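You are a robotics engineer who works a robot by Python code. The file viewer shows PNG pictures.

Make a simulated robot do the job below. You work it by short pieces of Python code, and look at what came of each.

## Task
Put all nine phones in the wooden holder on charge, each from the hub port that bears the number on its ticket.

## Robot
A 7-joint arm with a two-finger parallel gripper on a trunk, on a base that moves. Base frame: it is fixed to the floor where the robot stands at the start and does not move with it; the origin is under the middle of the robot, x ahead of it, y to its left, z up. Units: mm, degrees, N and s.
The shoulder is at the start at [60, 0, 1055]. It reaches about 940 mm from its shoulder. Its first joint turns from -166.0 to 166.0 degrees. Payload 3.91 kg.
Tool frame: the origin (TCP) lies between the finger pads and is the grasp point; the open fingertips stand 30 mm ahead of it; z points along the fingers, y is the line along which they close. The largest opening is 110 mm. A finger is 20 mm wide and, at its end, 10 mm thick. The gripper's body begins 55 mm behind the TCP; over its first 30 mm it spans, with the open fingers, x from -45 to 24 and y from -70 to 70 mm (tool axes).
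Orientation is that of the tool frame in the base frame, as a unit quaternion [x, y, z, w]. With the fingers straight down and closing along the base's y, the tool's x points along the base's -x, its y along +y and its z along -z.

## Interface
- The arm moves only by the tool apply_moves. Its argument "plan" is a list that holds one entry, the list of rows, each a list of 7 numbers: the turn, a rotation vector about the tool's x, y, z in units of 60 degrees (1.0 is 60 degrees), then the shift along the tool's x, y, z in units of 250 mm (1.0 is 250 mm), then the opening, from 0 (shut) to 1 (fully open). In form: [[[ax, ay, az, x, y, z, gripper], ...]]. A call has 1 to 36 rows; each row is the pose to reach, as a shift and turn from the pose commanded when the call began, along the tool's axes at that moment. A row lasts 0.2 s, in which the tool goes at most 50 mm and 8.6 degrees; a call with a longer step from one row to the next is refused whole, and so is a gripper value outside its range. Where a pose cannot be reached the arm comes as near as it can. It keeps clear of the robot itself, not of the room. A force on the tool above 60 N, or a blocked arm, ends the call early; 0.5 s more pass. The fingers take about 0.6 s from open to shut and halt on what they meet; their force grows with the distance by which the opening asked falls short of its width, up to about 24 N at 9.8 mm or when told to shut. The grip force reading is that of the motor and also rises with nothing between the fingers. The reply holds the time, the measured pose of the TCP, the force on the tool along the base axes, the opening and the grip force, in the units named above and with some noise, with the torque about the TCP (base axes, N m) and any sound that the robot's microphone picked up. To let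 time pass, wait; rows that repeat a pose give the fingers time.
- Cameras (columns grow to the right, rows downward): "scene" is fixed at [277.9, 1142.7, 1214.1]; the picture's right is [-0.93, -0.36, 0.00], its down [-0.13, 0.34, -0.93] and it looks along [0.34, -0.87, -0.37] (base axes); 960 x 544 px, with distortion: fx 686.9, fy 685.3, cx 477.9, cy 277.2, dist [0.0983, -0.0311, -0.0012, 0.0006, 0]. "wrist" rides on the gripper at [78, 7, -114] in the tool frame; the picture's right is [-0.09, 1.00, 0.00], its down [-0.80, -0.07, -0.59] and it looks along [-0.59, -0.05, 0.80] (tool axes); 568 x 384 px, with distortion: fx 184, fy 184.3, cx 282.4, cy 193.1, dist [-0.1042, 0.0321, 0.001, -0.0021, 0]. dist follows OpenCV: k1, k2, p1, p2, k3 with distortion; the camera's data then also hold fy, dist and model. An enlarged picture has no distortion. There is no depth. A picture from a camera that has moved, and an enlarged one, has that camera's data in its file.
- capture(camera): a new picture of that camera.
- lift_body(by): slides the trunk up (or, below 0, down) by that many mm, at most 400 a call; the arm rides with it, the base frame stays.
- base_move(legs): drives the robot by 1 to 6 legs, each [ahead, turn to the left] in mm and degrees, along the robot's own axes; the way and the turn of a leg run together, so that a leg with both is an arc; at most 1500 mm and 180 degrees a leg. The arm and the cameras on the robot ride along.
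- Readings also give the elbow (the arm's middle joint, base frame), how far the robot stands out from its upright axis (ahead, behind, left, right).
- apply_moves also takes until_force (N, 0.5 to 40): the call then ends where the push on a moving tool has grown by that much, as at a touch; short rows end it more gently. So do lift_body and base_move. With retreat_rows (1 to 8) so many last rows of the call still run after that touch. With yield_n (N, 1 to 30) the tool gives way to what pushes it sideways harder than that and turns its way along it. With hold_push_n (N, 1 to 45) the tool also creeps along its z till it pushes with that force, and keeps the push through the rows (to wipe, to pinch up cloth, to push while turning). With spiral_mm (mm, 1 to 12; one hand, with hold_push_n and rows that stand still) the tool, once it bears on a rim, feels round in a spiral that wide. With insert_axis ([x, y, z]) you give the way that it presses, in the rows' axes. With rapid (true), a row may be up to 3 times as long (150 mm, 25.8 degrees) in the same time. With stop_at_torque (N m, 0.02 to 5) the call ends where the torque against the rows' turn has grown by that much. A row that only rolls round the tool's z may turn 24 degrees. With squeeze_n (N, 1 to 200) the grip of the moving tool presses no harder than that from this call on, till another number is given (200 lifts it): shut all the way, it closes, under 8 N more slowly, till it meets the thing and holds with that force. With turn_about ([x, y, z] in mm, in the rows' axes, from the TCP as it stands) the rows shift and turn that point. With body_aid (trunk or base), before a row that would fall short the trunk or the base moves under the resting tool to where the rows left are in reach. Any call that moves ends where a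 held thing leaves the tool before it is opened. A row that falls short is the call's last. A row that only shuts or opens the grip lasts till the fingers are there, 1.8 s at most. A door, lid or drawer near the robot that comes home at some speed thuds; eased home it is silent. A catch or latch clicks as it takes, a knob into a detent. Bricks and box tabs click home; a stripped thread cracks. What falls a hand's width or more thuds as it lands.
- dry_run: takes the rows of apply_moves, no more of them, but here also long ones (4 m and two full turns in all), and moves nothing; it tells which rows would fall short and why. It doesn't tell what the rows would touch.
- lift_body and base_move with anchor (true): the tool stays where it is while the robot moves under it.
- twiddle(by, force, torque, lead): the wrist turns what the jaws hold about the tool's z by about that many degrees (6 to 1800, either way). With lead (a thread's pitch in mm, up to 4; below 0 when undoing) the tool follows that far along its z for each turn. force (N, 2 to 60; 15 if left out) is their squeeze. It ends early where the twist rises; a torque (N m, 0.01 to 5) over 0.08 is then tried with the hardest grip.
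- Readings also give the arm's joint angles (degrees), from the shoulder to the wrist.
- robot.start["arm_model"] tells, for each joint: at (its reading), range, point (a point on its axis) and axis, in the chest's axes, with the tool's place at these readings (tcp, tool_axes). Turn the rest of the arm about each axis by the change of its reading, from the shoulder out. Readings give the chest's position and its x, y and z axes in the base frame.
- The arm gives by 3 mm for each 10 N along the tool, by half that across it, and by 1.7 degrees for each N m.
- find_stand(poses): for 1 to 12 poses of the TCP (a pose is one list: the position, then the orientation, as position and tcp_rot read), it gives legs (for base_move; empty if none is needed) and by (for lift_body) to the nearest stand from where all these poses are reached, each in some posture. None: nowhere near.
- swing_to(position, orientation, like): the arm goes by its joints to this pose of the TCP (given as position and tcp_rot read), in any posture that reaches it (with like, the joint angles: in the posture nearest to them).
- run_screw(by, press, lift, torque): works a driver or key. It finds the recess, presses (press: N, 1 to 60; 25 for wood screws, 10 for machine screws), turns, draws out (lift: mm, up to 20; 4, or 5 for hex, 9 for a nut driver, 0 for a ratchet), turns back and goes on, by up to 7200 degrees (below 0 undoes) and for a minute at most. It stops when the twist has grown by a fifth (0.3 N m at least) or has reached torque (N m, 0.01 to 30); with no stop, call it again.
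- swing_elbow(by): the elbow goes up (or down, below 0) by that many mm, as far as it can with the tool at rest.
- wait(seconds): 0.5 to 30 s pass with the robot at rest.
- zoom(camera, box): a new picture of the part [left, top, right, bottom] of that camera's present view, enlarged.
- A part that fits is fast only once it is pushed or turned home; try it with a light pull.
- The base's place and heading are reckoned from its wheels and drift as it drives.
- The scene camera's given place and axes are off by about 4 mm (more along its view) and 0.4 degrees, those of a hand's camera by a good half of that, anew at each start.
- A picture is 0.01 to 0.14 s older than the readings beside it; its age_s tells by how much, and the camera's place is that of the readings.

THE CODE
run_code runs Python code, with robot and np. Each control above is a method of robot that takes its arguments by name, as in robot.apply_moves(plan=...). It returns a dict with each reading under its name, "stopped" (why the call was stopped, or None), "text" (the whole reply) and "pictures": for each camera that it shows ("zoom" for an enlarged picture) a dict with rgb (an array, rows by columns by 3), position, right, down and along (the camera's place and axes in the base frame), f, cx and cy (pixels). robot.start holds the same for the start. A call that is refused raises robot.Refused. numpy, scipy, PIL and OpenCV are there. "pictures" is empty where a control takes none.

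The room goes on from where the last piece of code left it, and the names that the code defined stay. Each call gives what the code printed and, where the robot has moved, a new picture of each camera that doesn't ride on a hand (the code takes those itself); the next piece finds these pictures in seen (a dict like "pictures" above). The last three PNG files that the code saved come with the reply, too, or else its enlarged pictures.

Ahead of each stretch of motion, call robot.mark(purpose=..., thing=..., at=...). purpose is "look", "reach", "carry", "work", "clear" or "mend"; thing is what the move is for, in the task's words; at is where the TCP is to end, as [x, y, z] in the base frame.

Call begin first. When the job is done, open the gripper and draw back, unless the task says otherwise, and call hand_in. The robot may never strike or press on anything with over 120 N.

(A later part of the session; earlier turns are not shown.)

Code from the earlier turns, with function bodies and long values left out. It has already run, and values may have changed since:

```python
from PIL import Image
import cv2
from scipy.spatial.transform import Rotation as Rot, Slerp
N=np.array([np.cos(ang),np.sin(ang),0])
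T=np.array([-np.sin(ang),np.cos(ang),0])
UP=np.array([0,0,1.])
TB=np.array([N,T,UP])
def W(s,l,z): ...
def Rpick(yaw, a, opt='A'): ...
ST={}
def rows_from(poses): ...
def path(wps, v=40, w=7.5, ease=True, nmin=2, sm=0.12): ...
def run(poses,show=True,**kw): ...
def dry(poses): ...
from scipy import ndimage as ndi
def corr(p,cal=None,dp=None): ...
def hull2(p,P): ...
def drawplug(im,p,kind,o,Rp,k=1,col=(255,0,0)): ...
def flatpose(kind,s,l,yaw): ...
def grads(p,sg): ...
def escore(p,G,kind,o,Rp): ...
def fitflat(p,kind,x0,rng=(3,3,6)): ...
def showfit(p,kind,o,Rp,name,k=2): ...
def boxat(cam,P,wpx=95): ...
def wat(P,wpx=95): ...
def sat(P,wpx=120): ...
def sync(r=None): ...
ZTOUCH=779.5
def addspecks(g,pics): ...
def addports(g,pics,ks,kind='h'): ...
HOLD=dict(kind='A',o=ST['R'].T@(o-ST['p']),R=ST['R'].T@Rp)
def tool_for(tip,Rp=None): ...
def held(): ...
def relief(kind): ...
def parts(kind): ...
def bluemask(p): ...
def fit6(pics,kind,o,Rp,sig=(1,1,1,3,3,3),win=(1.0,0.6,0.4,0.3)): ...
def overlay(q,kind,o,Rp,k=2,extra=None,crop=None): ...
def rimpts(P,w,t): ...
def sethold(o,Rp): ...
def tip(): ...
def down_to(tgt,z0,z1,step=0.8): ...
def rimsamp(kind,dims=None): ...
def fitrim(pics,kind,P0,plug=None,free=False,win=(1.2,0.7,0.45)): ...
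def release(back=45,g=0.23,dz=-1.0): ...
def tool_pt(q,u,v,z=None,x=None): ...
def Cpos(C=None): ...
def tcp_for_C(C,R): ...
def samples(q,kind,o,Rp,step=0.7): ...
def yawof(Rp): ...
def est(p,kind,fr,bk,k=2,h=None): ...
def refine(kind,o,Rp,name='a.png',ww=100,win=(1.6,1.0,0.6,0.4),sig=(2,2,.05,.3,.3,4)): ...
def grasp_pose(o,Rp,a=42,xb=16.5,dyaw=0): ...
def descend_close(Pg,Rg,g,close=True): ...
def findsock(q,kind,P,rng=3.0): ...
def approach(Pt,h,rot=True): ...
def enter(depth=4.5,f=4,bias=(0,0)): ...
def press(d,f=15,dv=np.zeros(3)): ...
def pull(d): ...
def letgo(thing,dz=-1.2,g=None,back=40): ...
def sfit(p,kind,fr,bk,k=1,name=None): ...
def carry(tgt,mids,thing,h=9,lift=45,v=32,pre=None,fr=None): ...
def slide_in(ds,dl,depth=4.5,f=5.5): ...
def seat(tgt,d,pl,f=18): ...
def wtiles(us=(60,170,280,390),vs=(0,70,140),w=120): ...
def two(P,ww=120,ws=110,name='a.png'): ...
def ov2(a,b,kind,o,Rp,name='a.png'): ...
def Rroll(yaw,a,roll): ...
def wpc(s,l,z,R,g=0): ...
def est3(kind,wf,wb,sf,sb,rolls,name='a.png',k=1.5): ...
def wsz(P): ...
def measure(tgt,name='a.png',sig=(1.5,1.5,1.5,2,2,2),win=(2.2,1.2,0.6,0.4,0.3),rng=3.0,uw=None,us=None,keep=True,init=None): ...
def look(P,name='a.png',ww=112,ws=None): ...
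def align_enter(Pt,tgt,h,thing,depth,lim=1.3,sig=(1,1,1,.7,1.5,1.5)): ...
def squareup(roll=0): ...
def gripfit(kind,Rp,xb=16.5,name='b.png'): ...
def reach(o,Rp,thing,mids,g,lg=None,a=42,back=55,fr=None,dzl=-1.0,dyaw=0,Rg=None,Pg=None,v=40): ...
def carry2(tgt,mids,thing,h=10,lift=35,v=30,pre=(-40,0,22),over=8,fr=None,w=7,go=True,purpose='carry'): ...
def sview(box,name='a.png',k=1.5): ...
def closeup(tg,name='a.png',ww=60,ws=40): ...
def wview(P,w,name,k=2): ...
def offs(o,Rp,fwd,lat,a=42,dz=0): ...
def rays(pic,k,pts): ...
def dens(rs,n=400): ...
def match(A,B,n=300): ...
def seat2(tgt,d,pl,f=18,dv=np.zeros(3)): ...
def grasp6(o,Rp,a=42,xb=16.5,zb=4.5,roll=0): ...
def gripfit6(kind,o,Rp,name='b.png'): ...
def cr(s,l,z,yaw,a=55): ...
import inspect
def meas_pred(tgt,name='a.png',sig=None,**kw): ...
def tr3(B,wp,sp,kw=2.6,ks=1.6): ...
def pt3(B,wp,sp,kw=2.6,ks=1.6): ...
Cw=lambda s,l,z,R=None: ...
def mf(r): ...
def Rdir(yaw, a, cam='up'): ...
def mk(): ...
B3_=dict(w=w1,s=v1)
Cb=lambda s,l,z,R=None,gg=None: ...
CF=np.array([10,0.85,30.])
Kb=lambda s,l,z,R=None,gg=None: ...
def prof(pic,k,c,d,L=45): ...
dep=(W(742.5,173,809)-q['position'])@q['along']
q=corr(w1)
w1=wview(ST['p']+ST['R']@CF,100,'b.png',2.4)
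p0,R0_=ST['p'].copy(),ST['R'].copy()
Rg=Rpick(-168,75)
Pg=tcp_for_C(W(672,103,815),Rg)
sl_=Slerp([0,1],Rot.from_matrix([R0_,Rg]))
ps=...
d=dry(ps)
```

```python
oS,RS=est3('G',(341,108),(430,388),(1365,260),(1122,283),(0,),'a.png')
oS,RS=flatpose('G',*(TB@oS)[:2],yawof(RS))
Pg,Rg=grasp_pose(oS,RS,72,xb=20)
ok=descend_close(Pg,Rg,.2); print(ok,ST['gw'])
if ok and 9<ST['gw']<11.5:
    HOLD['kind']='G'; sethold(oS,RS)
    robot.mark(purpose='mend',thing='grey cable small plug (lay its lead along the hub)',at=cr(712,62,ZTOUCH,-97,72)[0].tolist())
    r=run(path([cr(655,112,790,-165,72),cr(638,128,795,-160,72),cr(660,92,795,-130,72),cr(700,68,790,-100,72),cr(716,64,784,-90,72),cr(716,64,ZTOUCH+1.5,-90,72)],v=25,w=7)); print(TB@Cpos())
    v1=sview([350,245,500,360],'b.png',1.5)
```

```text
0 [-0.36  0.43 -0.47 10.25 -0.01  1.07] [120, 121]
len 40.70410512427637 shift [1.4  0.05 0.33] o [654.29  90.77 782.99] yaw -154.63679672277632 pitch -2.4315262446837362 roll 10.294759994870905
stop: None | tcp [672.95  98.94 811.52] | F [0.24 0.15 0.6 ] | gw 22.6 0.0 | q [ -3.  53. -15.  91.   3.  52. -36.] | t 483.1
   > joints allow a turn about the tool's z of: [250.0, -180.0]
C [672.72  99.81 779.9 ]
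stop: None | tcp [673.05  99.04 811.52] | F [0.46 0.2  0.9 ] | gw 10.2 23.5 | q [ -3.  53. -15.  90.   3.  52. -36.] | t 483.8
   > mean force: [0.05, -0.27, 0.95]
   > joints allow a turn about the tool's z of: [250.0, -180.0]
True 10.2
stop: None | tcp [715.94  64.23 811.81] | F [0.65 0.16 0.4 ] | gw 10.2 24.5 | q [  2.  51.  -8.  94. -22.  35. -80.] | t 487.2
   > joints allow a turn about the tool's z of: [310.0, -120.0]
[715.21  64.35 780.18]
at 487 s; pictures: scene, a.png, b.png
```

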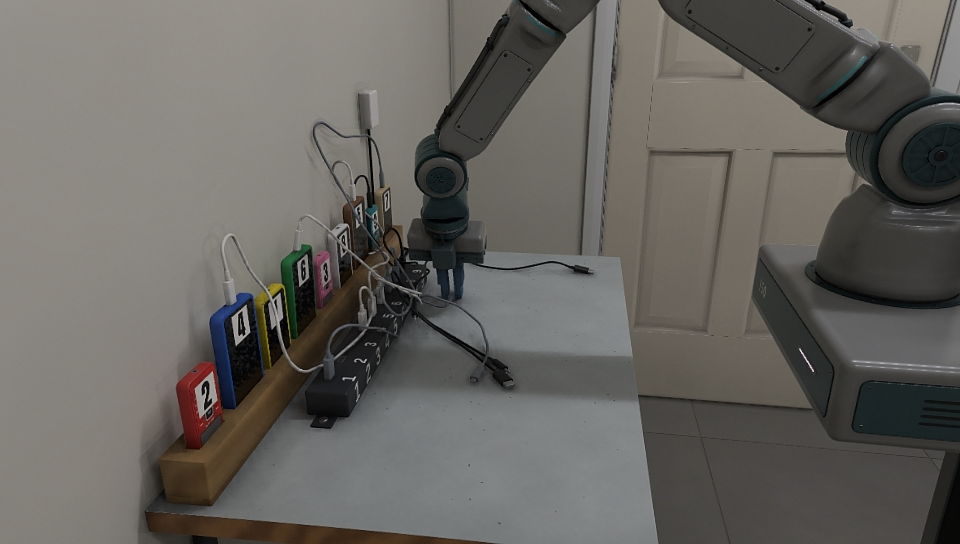

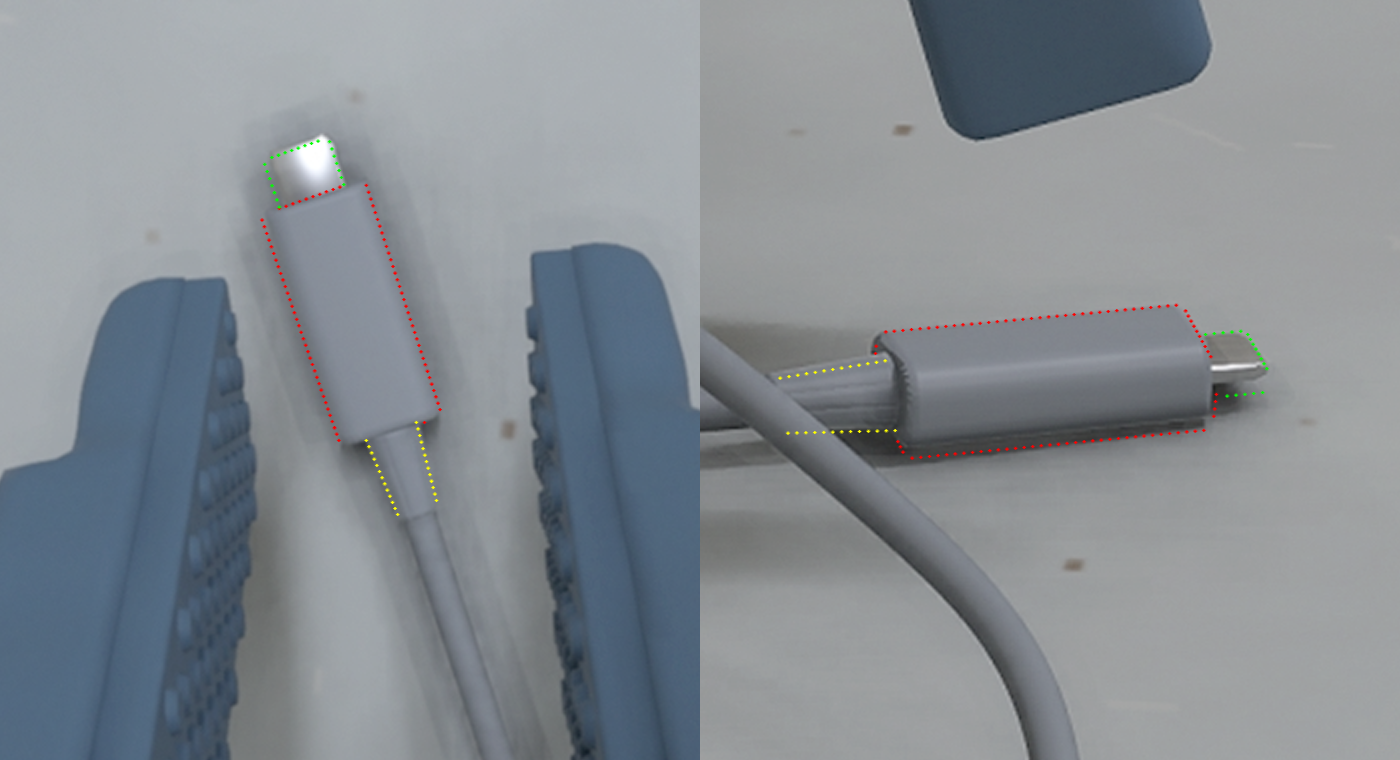

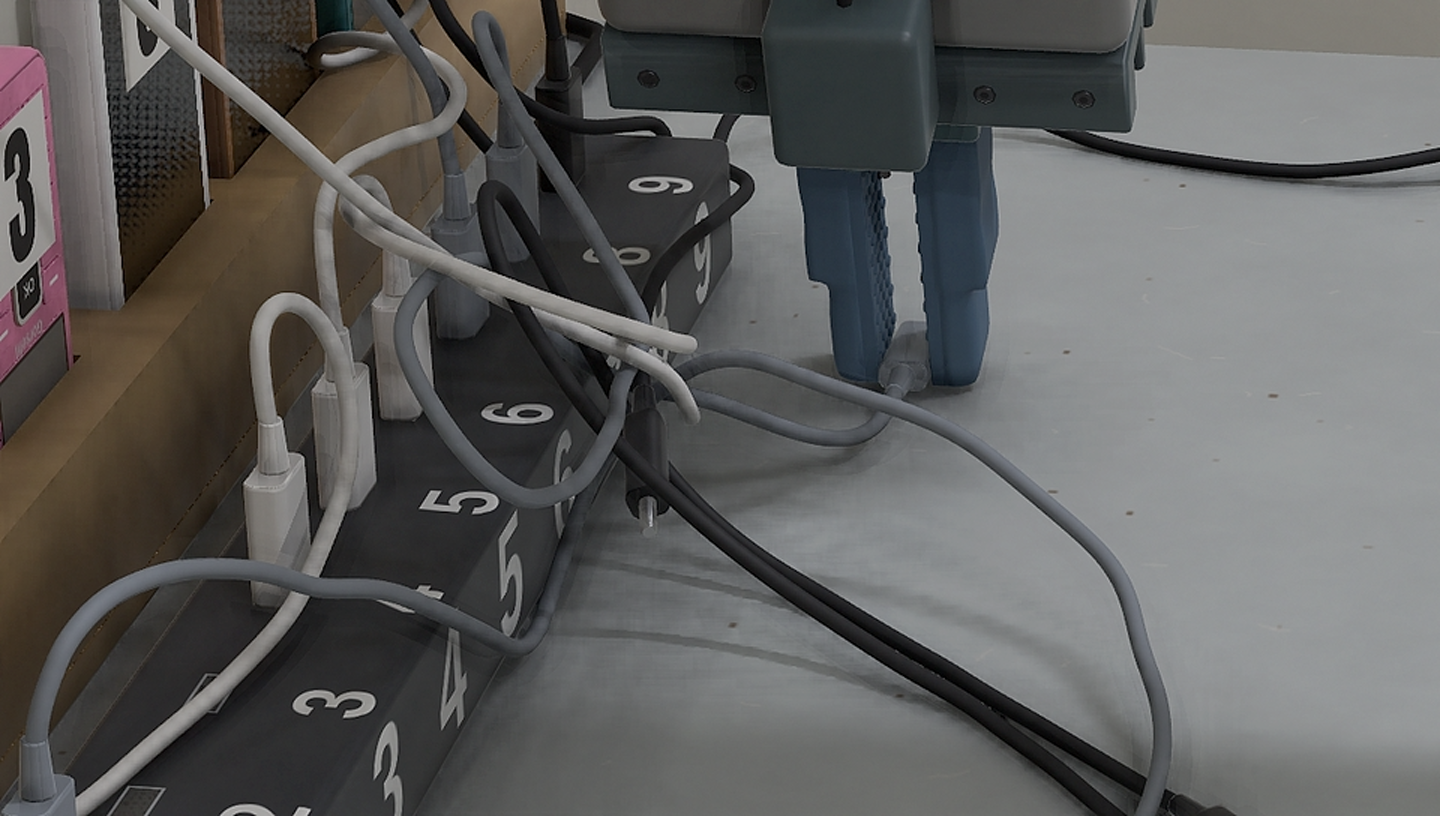

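```python
r=run(path([cr(704,57,782,-100,72),cr(696,52,ZTOUCH+1,-108,72)],v=10,w=5),show=False)
def Rsp(yaw,tx,ty=8):
    # fingers down; tool y along table yaw; camera on the robot's side; tx raises the finger on the +yaw side, ty leans the hand toward the robot
    u=np.cos(np.radians(yaw))*N+np.sin(np.radians(yaw))*T; z=-UP; x=np.cross(u,z); R=np.array([x,u,z]).T
    return Rot.from_rotvec(np.radians(tx)*np.cross(u,UP)).as_matrix()@Rot.from_rotvec(-np.radians(ty)*u).as_matrix()@R
Rs=Rsp(62,7); print(np.round(TB@Rs,2))
p0,R0_=ST['p'].copy(),ST['R'].copy(); sl_=Slerp([0,1],Rot.from_matrix([R0_,Rs])); Ph=W(716,108,822)-Rs@np.array([0,0,30.])
def mk(): return path([(p0+30*UP,R0_,.16),(W(700,75,858),sl_(.6).as_matrix(),.05),(Ph,Rs,0)],v=30)
d=dry(mk())
if d['text'].startswith('every'):
    letgo('grey cable small plug',dz=-0.3,back=30)
    robot.mark(purpose='mend',thing='grey lead (pin it to the table next to the bunch)',at=(Ph-38*UP).tolist())
    r=run(mk())
    w1=wview(W(725,115,795),150,'b.png',2.6)
    v1=sview([385,260,475,335],'a.png',1.6)
```

```text
[[-0.87  0.47  0.18]
 [ 0.48  0.88  0.04]
 [-0.14  0.12 -0.98]]
every row is in reach
stop: None | tcp [709.6  106.53 850.23] | F [-0.28 -0.76  0.3 ] | gw 0.2 18.9 | q [  1.  43. -14. 103.  30.  28.  -8.] | t 493.4
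   > joints allow a turn about the tool's z of: [210.0, -240.0]
at 493 s; pictures: scene, b.png, a.png
```

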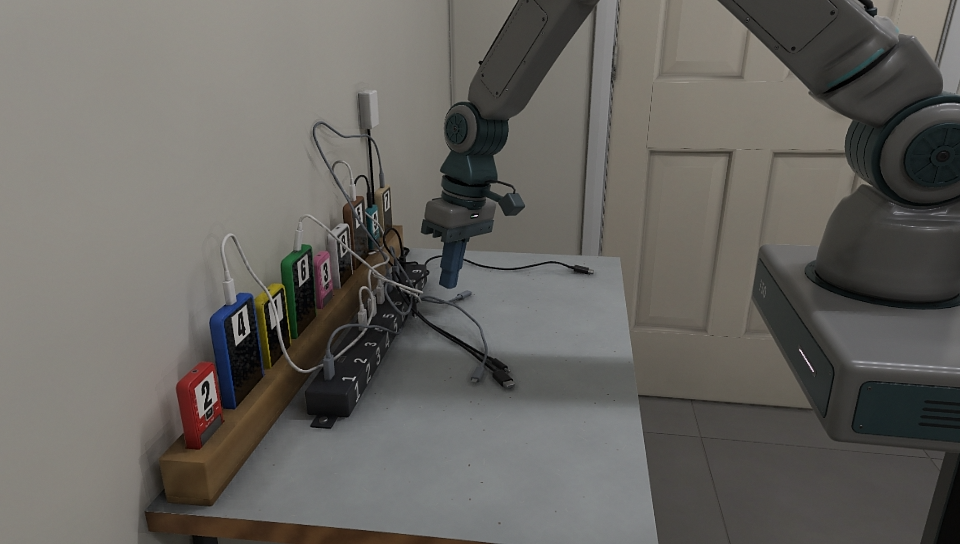

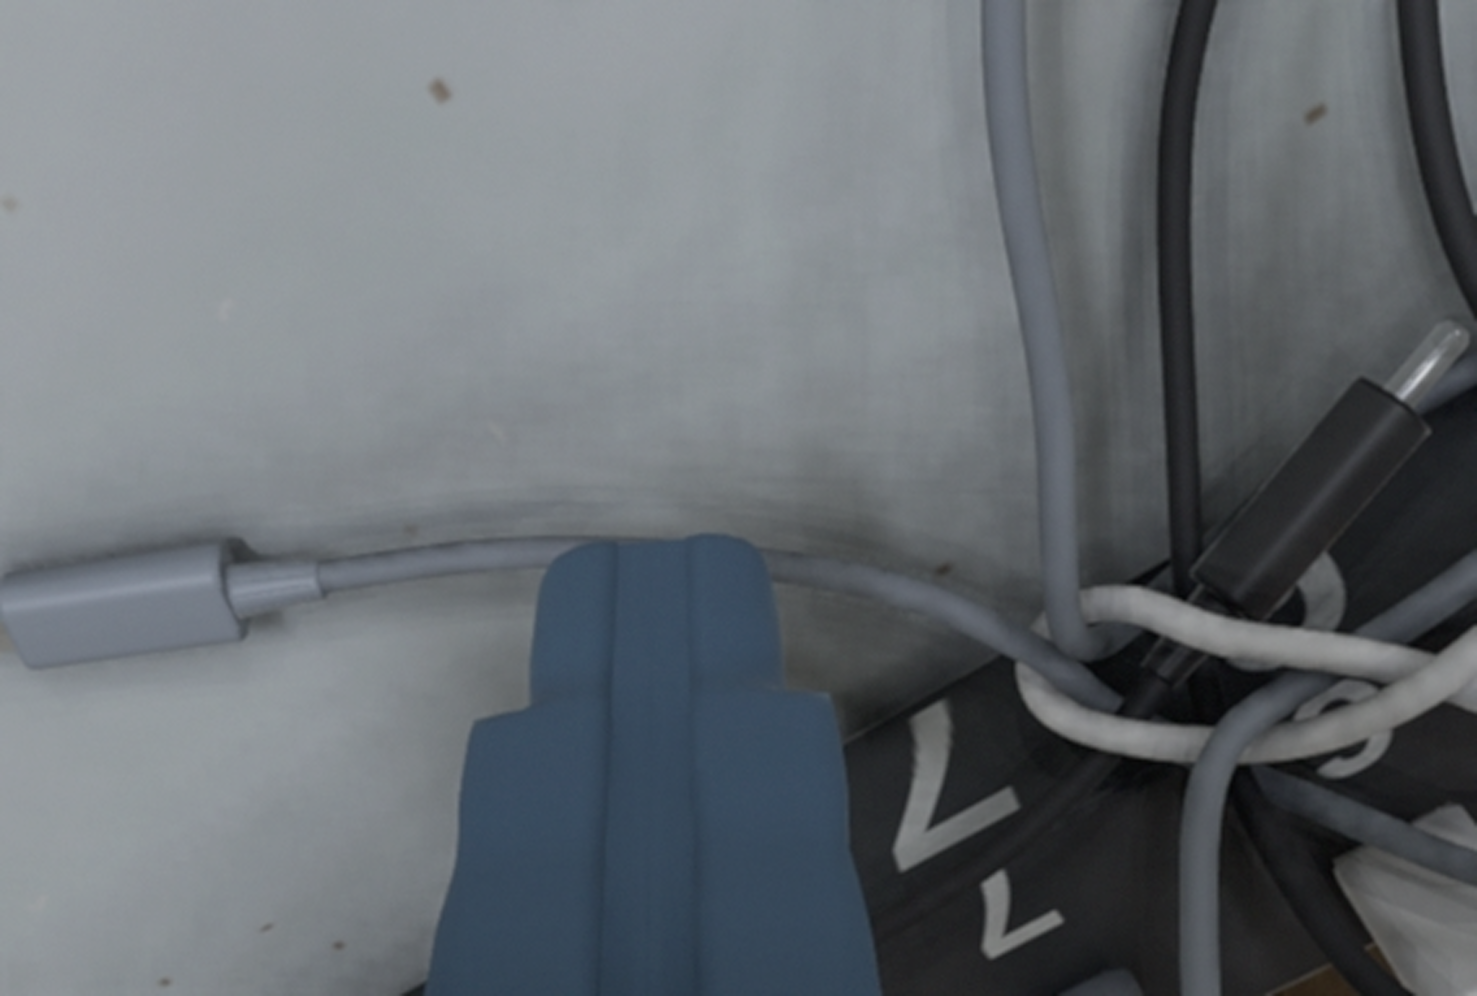

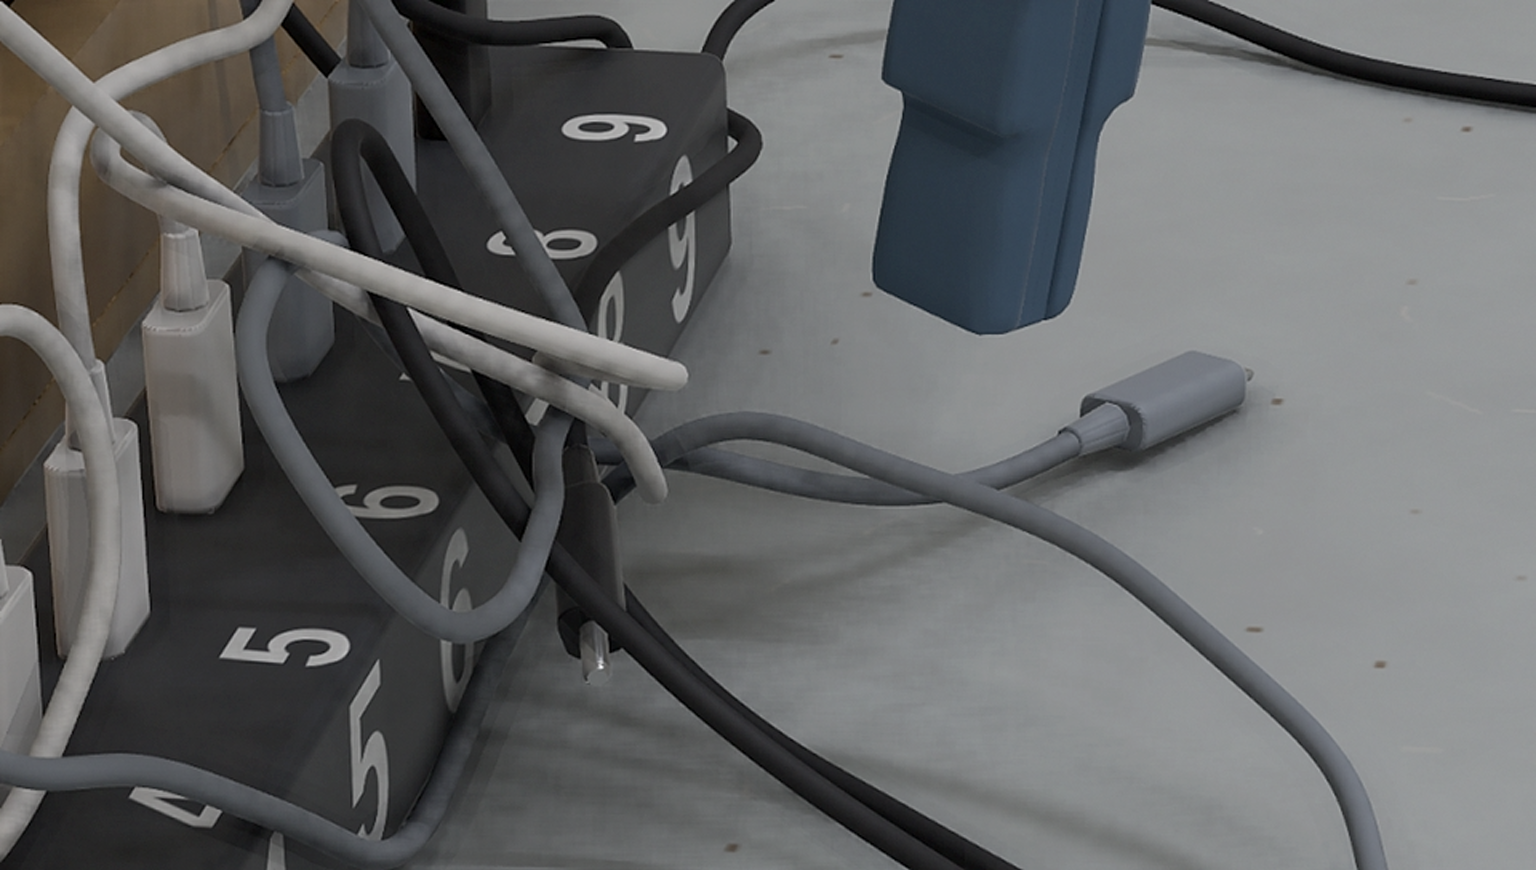

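```python
B5_=dict(w=w1,s=v1)
print('G3s',tr3(B5_,[(320,578),(450,558),(560,550),(680,555),(800,570),(920,598),(1020,650),(1100,700)],[(1072,445),(1020,468),(960,487),(880,492),(800,482),(740,468),(690,458),(610,450)]))
print('G2s',tr3(B5_,[(1085,645),(1060,590),(1055,470),(1040,330),(1015,190),(1003,30)],[(620,480),(680,440),(750,423),(830,447),(930,482),(1040,522)]))
print('ring',pt3(B5_,(1030,640),(655,490)),'barrel tip',pt3(B5_,(1452,335),(597,670)),'rear',pt3(B5_,(1228,592),(583,495)))
print(TB@(ST['p']+ST['R']@np.array([0,0.85,30])))
```

```text
G3s ([[709, 72, 786], [715, 84, 786], [721, 97, 790], [728, 109, 794], [735, 121, 800], [744, 131, 807], [756, 138, 812]], 92, array([0.1, 0.1, 3.3]))
G2s ([[753, 140, 808], [740, 141, 816], [727, 145, 817], [713, 151, 815], [698, 155, 813]], 69, array([0.1, 0.7, 6.1]))
ring (array([750.7, 135.2, 805.3]), 2.1) barrel tip (array([746.5, 184.8, 802.9]), 0.7) rear (array([754.3, 154.8, 812. ]), 0.5)
[715.44 108.49 820.86]
at 493 s; pictures: none, as the robot has not moved
```

```python
def spose(P,yaw,w,dz=0,ty=8,dl=2.3,fpin=8):
    tx=np.degrees(np.arctan(dl/(w+18)))+1.7*fpin*(w/2)/1000
    R=Rsp(yaw,tx,ty); return P+dz*UP-R@np.array([0,-(w/2+8),30.]),R
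PP=W(726,106,783.4)
wp=[(*spose(PP,55,0,z),0) for z in (25,16,10,6.5,4,2.5,1.5,.5,-.5,-1.5,-2.3,-3,-3.6)]
r=run(wp,until_force=8); print(TB@(ST['p']+ST['R']@np.array([0,-8,30.])))
r=robot.wait(seconds=0.5); print(mf(r))
w1=wview(W(735,120,790),130,'b.png',2.4)
v1=sview([385,270,475,335],'a.png',1.6)
```

```text
stop: None | tcp [725.89 113.17 812.42] | F [ 2.99 -0.39  4.8 ] | gw 0.2 19.1 | q [ -1.  48. -15. 100.  33.  26.  -2.] | t 497.1
   > joints allow a turn about the tool's z of: [200.0, -250.0]
[726.79 107.4  781.93]
[1.87 0.21 4.29]
at 498 s; pictures: scene, b.png, a.png
```

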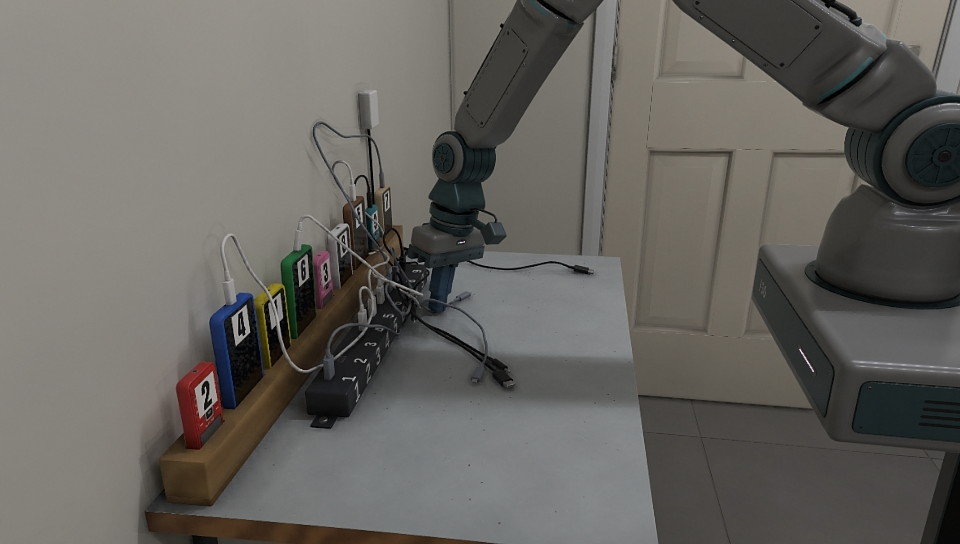

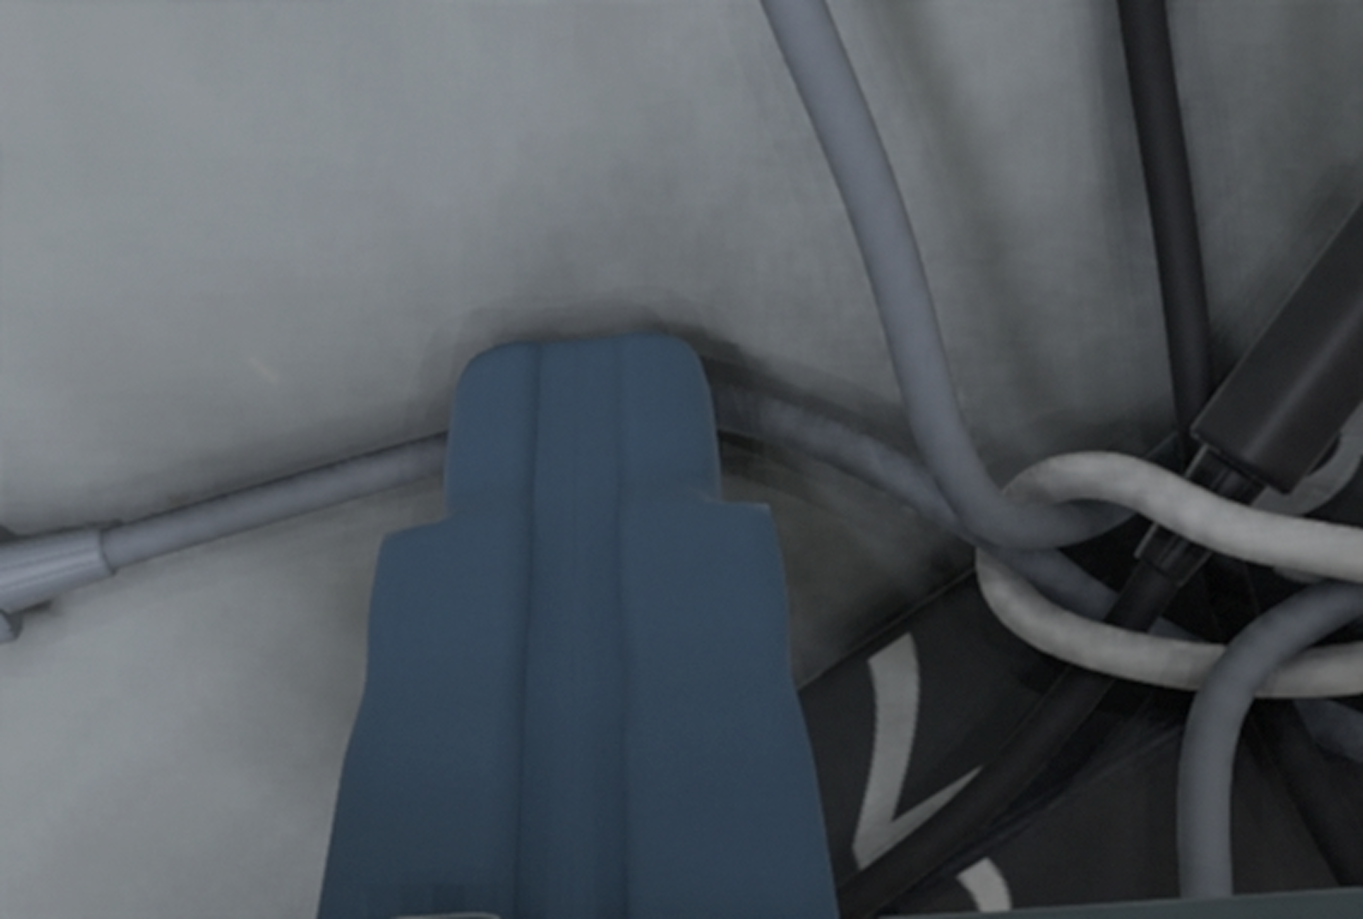

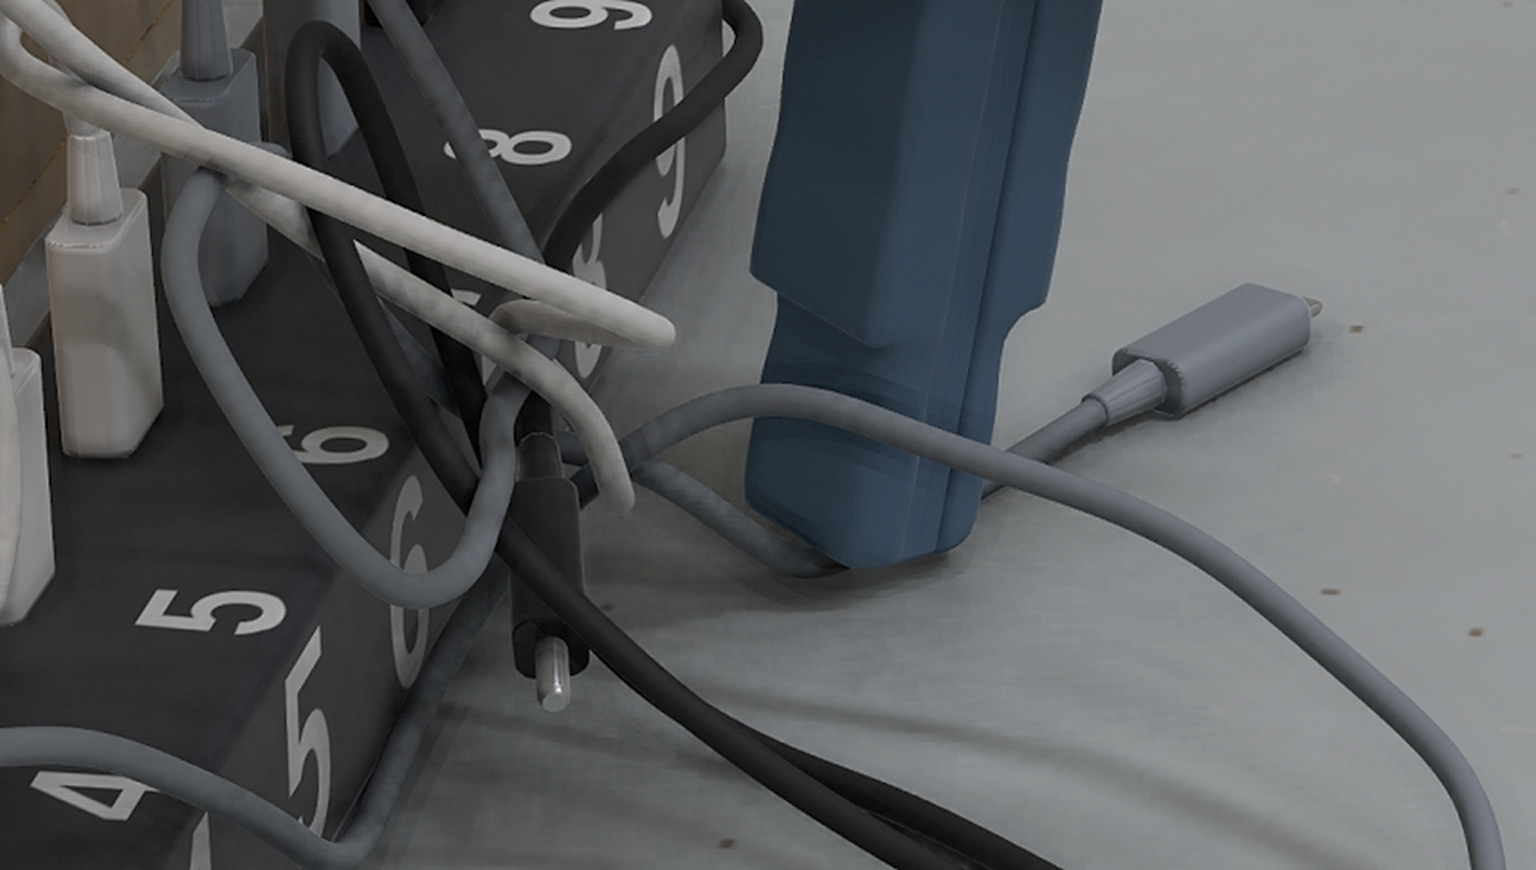

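```python
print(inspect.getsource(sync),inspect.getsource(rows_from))
Pm=ST['p']+ST['R']@np.array([0,-8,30.])
ws=[0,0]+list(np.arange(5,56,5.0))+[55,55]
yw_=lambda w: float(np.interp(w,[0,14,55,110],[55,52,72,86]))
rows=[]
for i,w in enumerate(ws):
    wl=(ws[max(i-1,0)]+ws[max(i-2,0)])/2
    wg=ws[max(i-1,0)] if i<len(ws)-1 else ws[-1]
    rows.append((*spose(Pm,yw_(w),w,-1.3*min(1,(i+1)/2)-0.5*w/55),wg/110))
robot.mark(purpose='mend',thing='bunch of leads (push it along the pinned grey lead)',at=spose(Pm,86,110)[0].tolist())
r=run(rows); print(mf(r), TB@(ST['p']+ST['R']@np.array([0,-8-ST['gw']/2,30.])),TB@(ST['p']+ST['R']@np.array([0,10+ST['gw']/2,30.])))
w1=wview(ST['p']+ST['R']@np.array([0,15,30.]),170,'b.png',2.4)
v1=sview([375,265,485,350],'a.png',1.6)
```

```text
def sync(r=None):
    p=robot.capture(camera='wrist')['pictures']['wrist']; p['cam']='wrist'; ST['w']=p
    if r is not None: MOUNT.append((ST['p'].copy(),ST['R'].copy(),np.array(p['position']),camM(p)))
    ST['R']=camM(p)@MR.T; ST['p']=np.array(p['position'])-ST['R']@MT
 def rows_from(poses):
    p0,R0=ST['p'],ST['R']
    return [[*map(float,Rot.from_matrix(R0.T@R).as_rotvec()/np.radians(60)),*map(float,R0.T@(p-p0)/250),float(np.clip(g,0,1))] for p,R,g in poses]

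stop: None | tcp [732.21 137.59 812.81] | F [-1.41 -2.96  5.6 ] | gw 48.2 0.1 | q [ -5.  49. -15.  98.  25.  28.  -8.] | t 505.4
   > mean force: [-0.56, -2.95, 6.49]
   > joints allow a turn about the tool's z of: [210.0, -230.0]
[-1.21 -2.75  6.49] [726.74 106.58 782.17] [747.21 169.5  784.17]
at 506 s; pictures: scene, b.png, a.png
```

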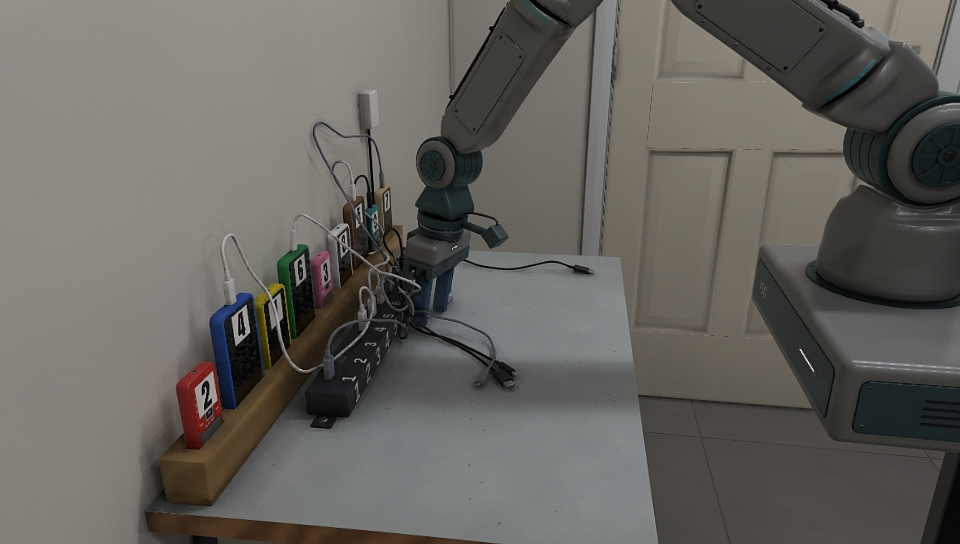

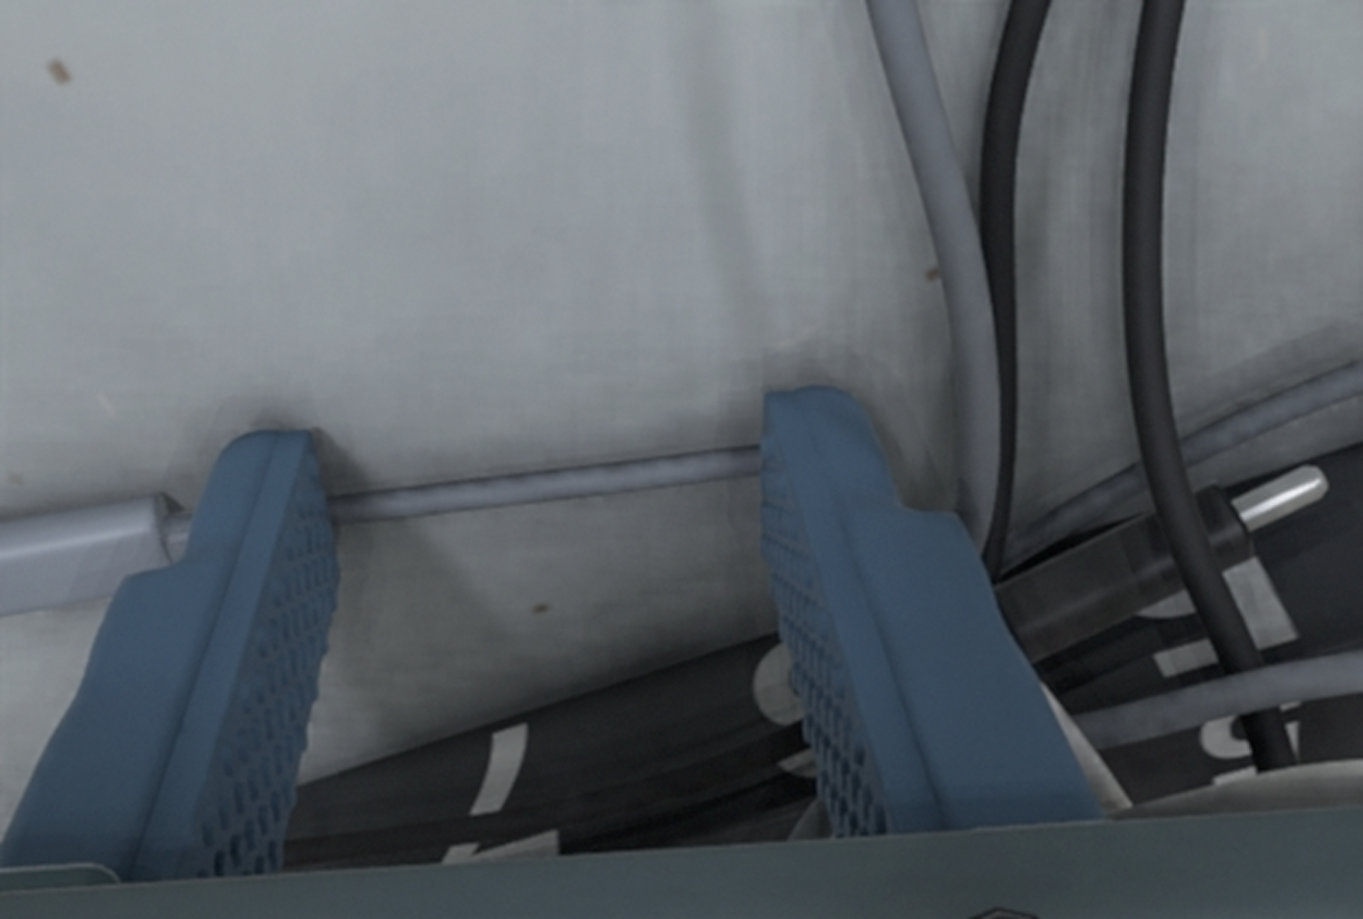

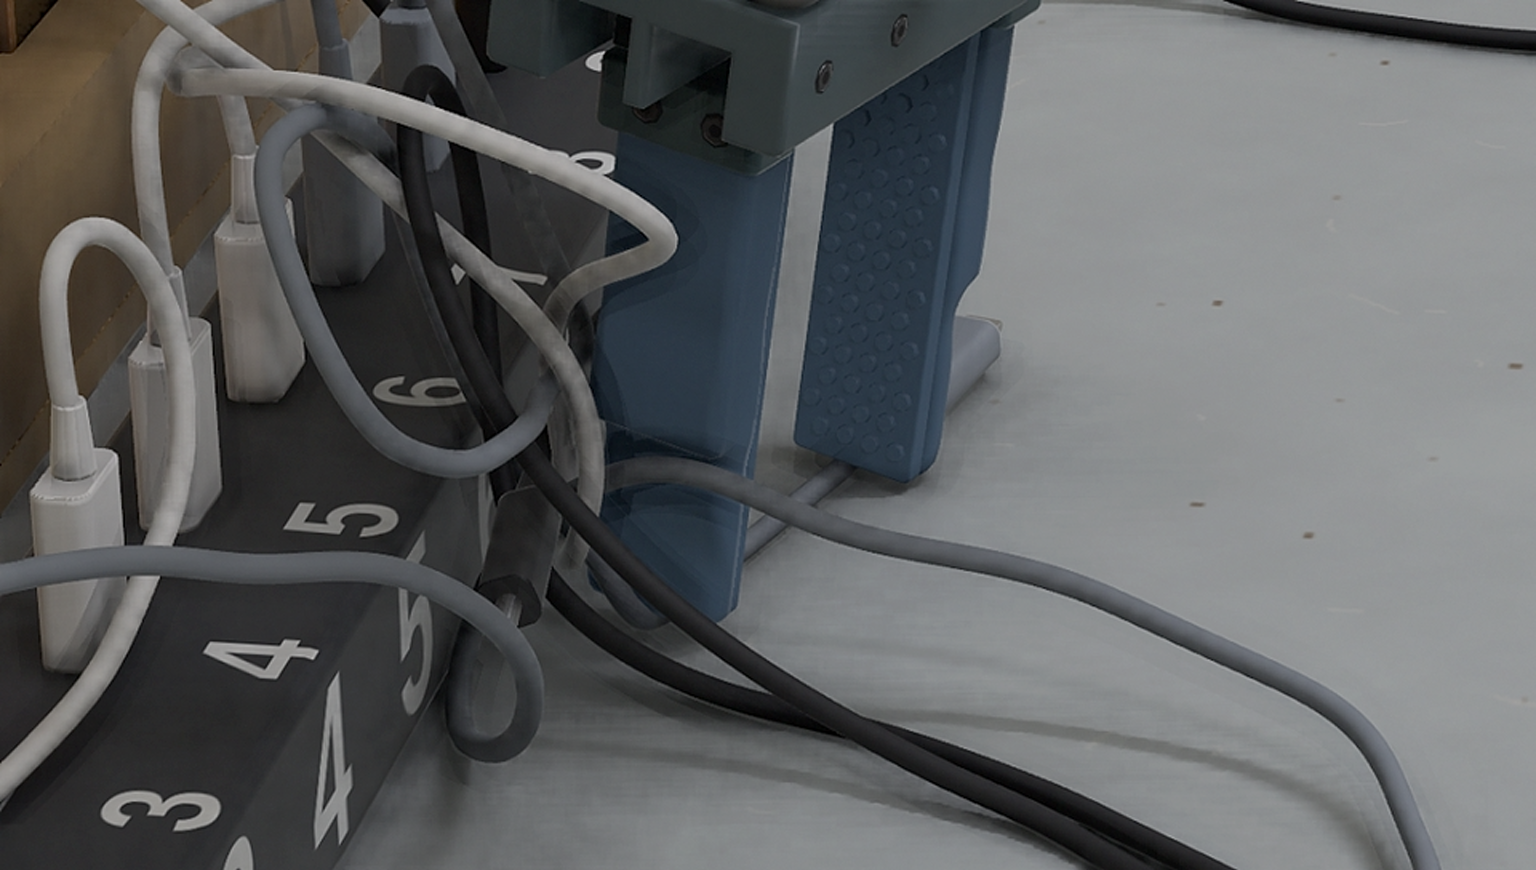

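```python
print(r['text'][:330]); tq=np.array(r['wrist_torque']); print(ST['R'].T@tq, ST['R'].T@np.array(r['contact_force']))
print(np.round(TB@ST['R'],3))
v1=sview([400,298,450,336],'a.png',1.4)
v2=sview([270,200,340,300],'b.png',1.0)
```

```text
time_s: 505.4
position: [680.6, 300.5, 814.2]
tcp_rot: [0.043, 0.996, 0.011, 0.075]
contact_force: [-0.7, -3.2, 5.6]
mean force: [-0.56, -2.95, 6.49]
wrist_torque: [-0.28, 0.0, -0.02]
grip_width: 48.2
gripper_force: 0.1
joint angles: [-4.7, 49.1, -15.3, 97.8, 25.0, 27.5, -8.5]
elbow: [416.2, 321.8, 1276.1]
joints allow a turn ab
[ 0.28 -0.02 -0.02] [-0.41 -3.08 -5.7 ]
[[-0.94  0.31  0.15]
 [ 0.31  0.95 -0.02]
 [-0.15  0.03 -0.99]]
at 509 s; pictures: a.png, b.png
```

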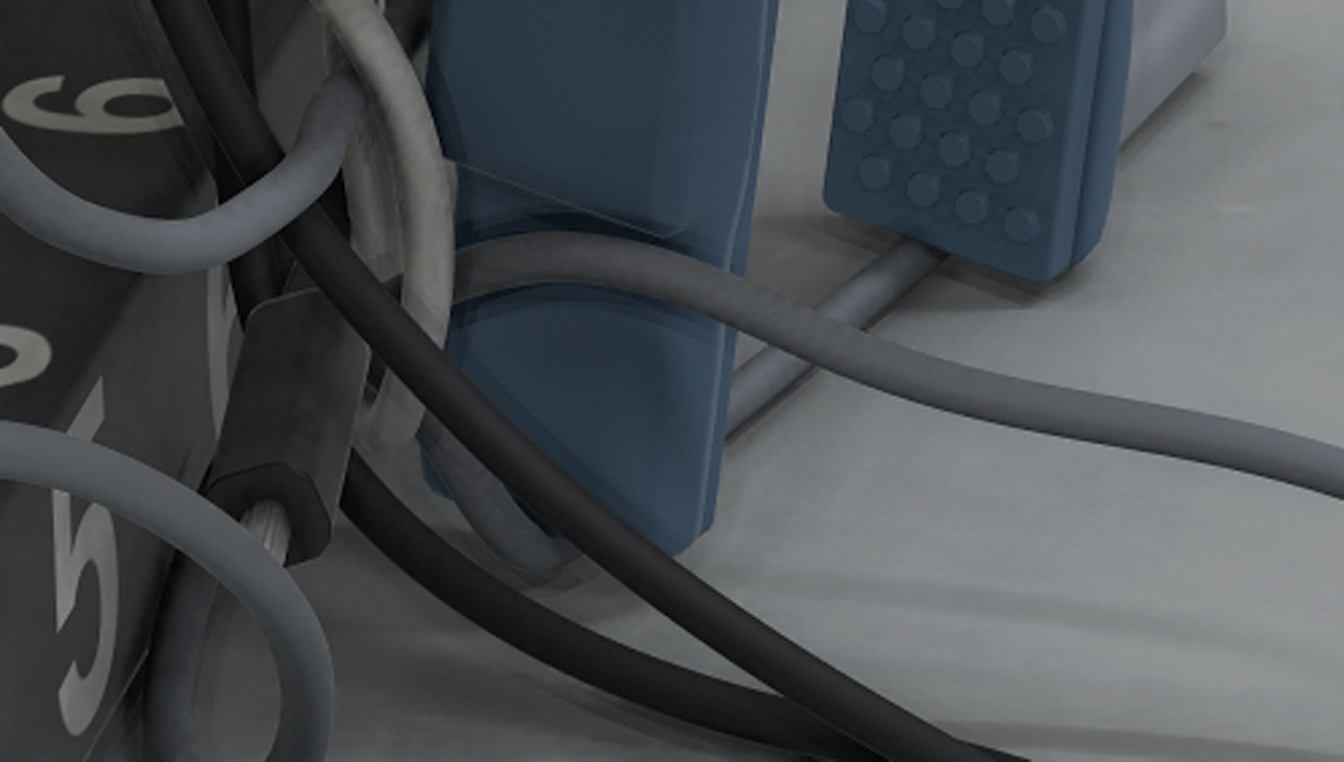

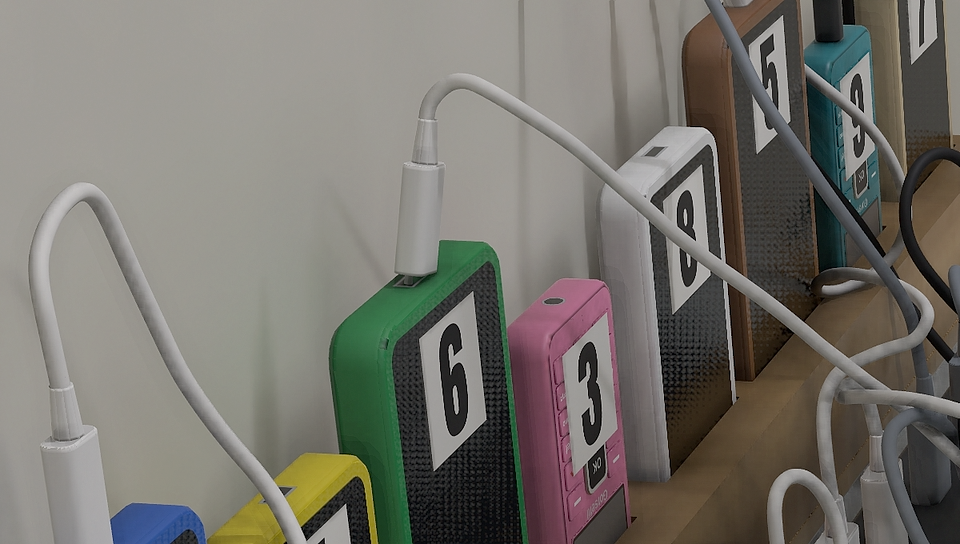

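```python
Pm=ST['p']+ST['R']@np.array([0,-8-ST['gw']/2,30.])
rows=[(*spose(Pm,72,47,0,dl=2.3),44/110),(*spose(Pm,71,44,0,dl=6),44/110),(*spose(Pm,70,44,0,dl=10),44/110),(*spose(Pm,69,44,0,dl=12),44/110)]
r=run(rows); print(TB@(ST['p']+ST['R']@np.array([0,-8-ST['gw']/2,30.])),TB@(ST['p']+ST['R']@np.array([0,10+ST['gw']/2,30.])))
v1=sview([400,298,450,336],'a.png',1.4)
w1=wview(ST['p']+ST['R']@np.array([0,15,30.]),170,'b.png',2.2)
```

```text
stop: None | tcp [731.21 132.55 816.47] | F [ 1.12 -0.05  7.5 ] | gw 42.6 0.0 | q [  7.  48.  -5.  99.  32.  27. -16.] | t 512.4
   > joints allow a turn about the tool's z of: [210.0, -230.0]
[727.03 109.79 781.49] [748.12 165.3  793.63]
at 513 s; pictures: scene, a.png, b.png
```

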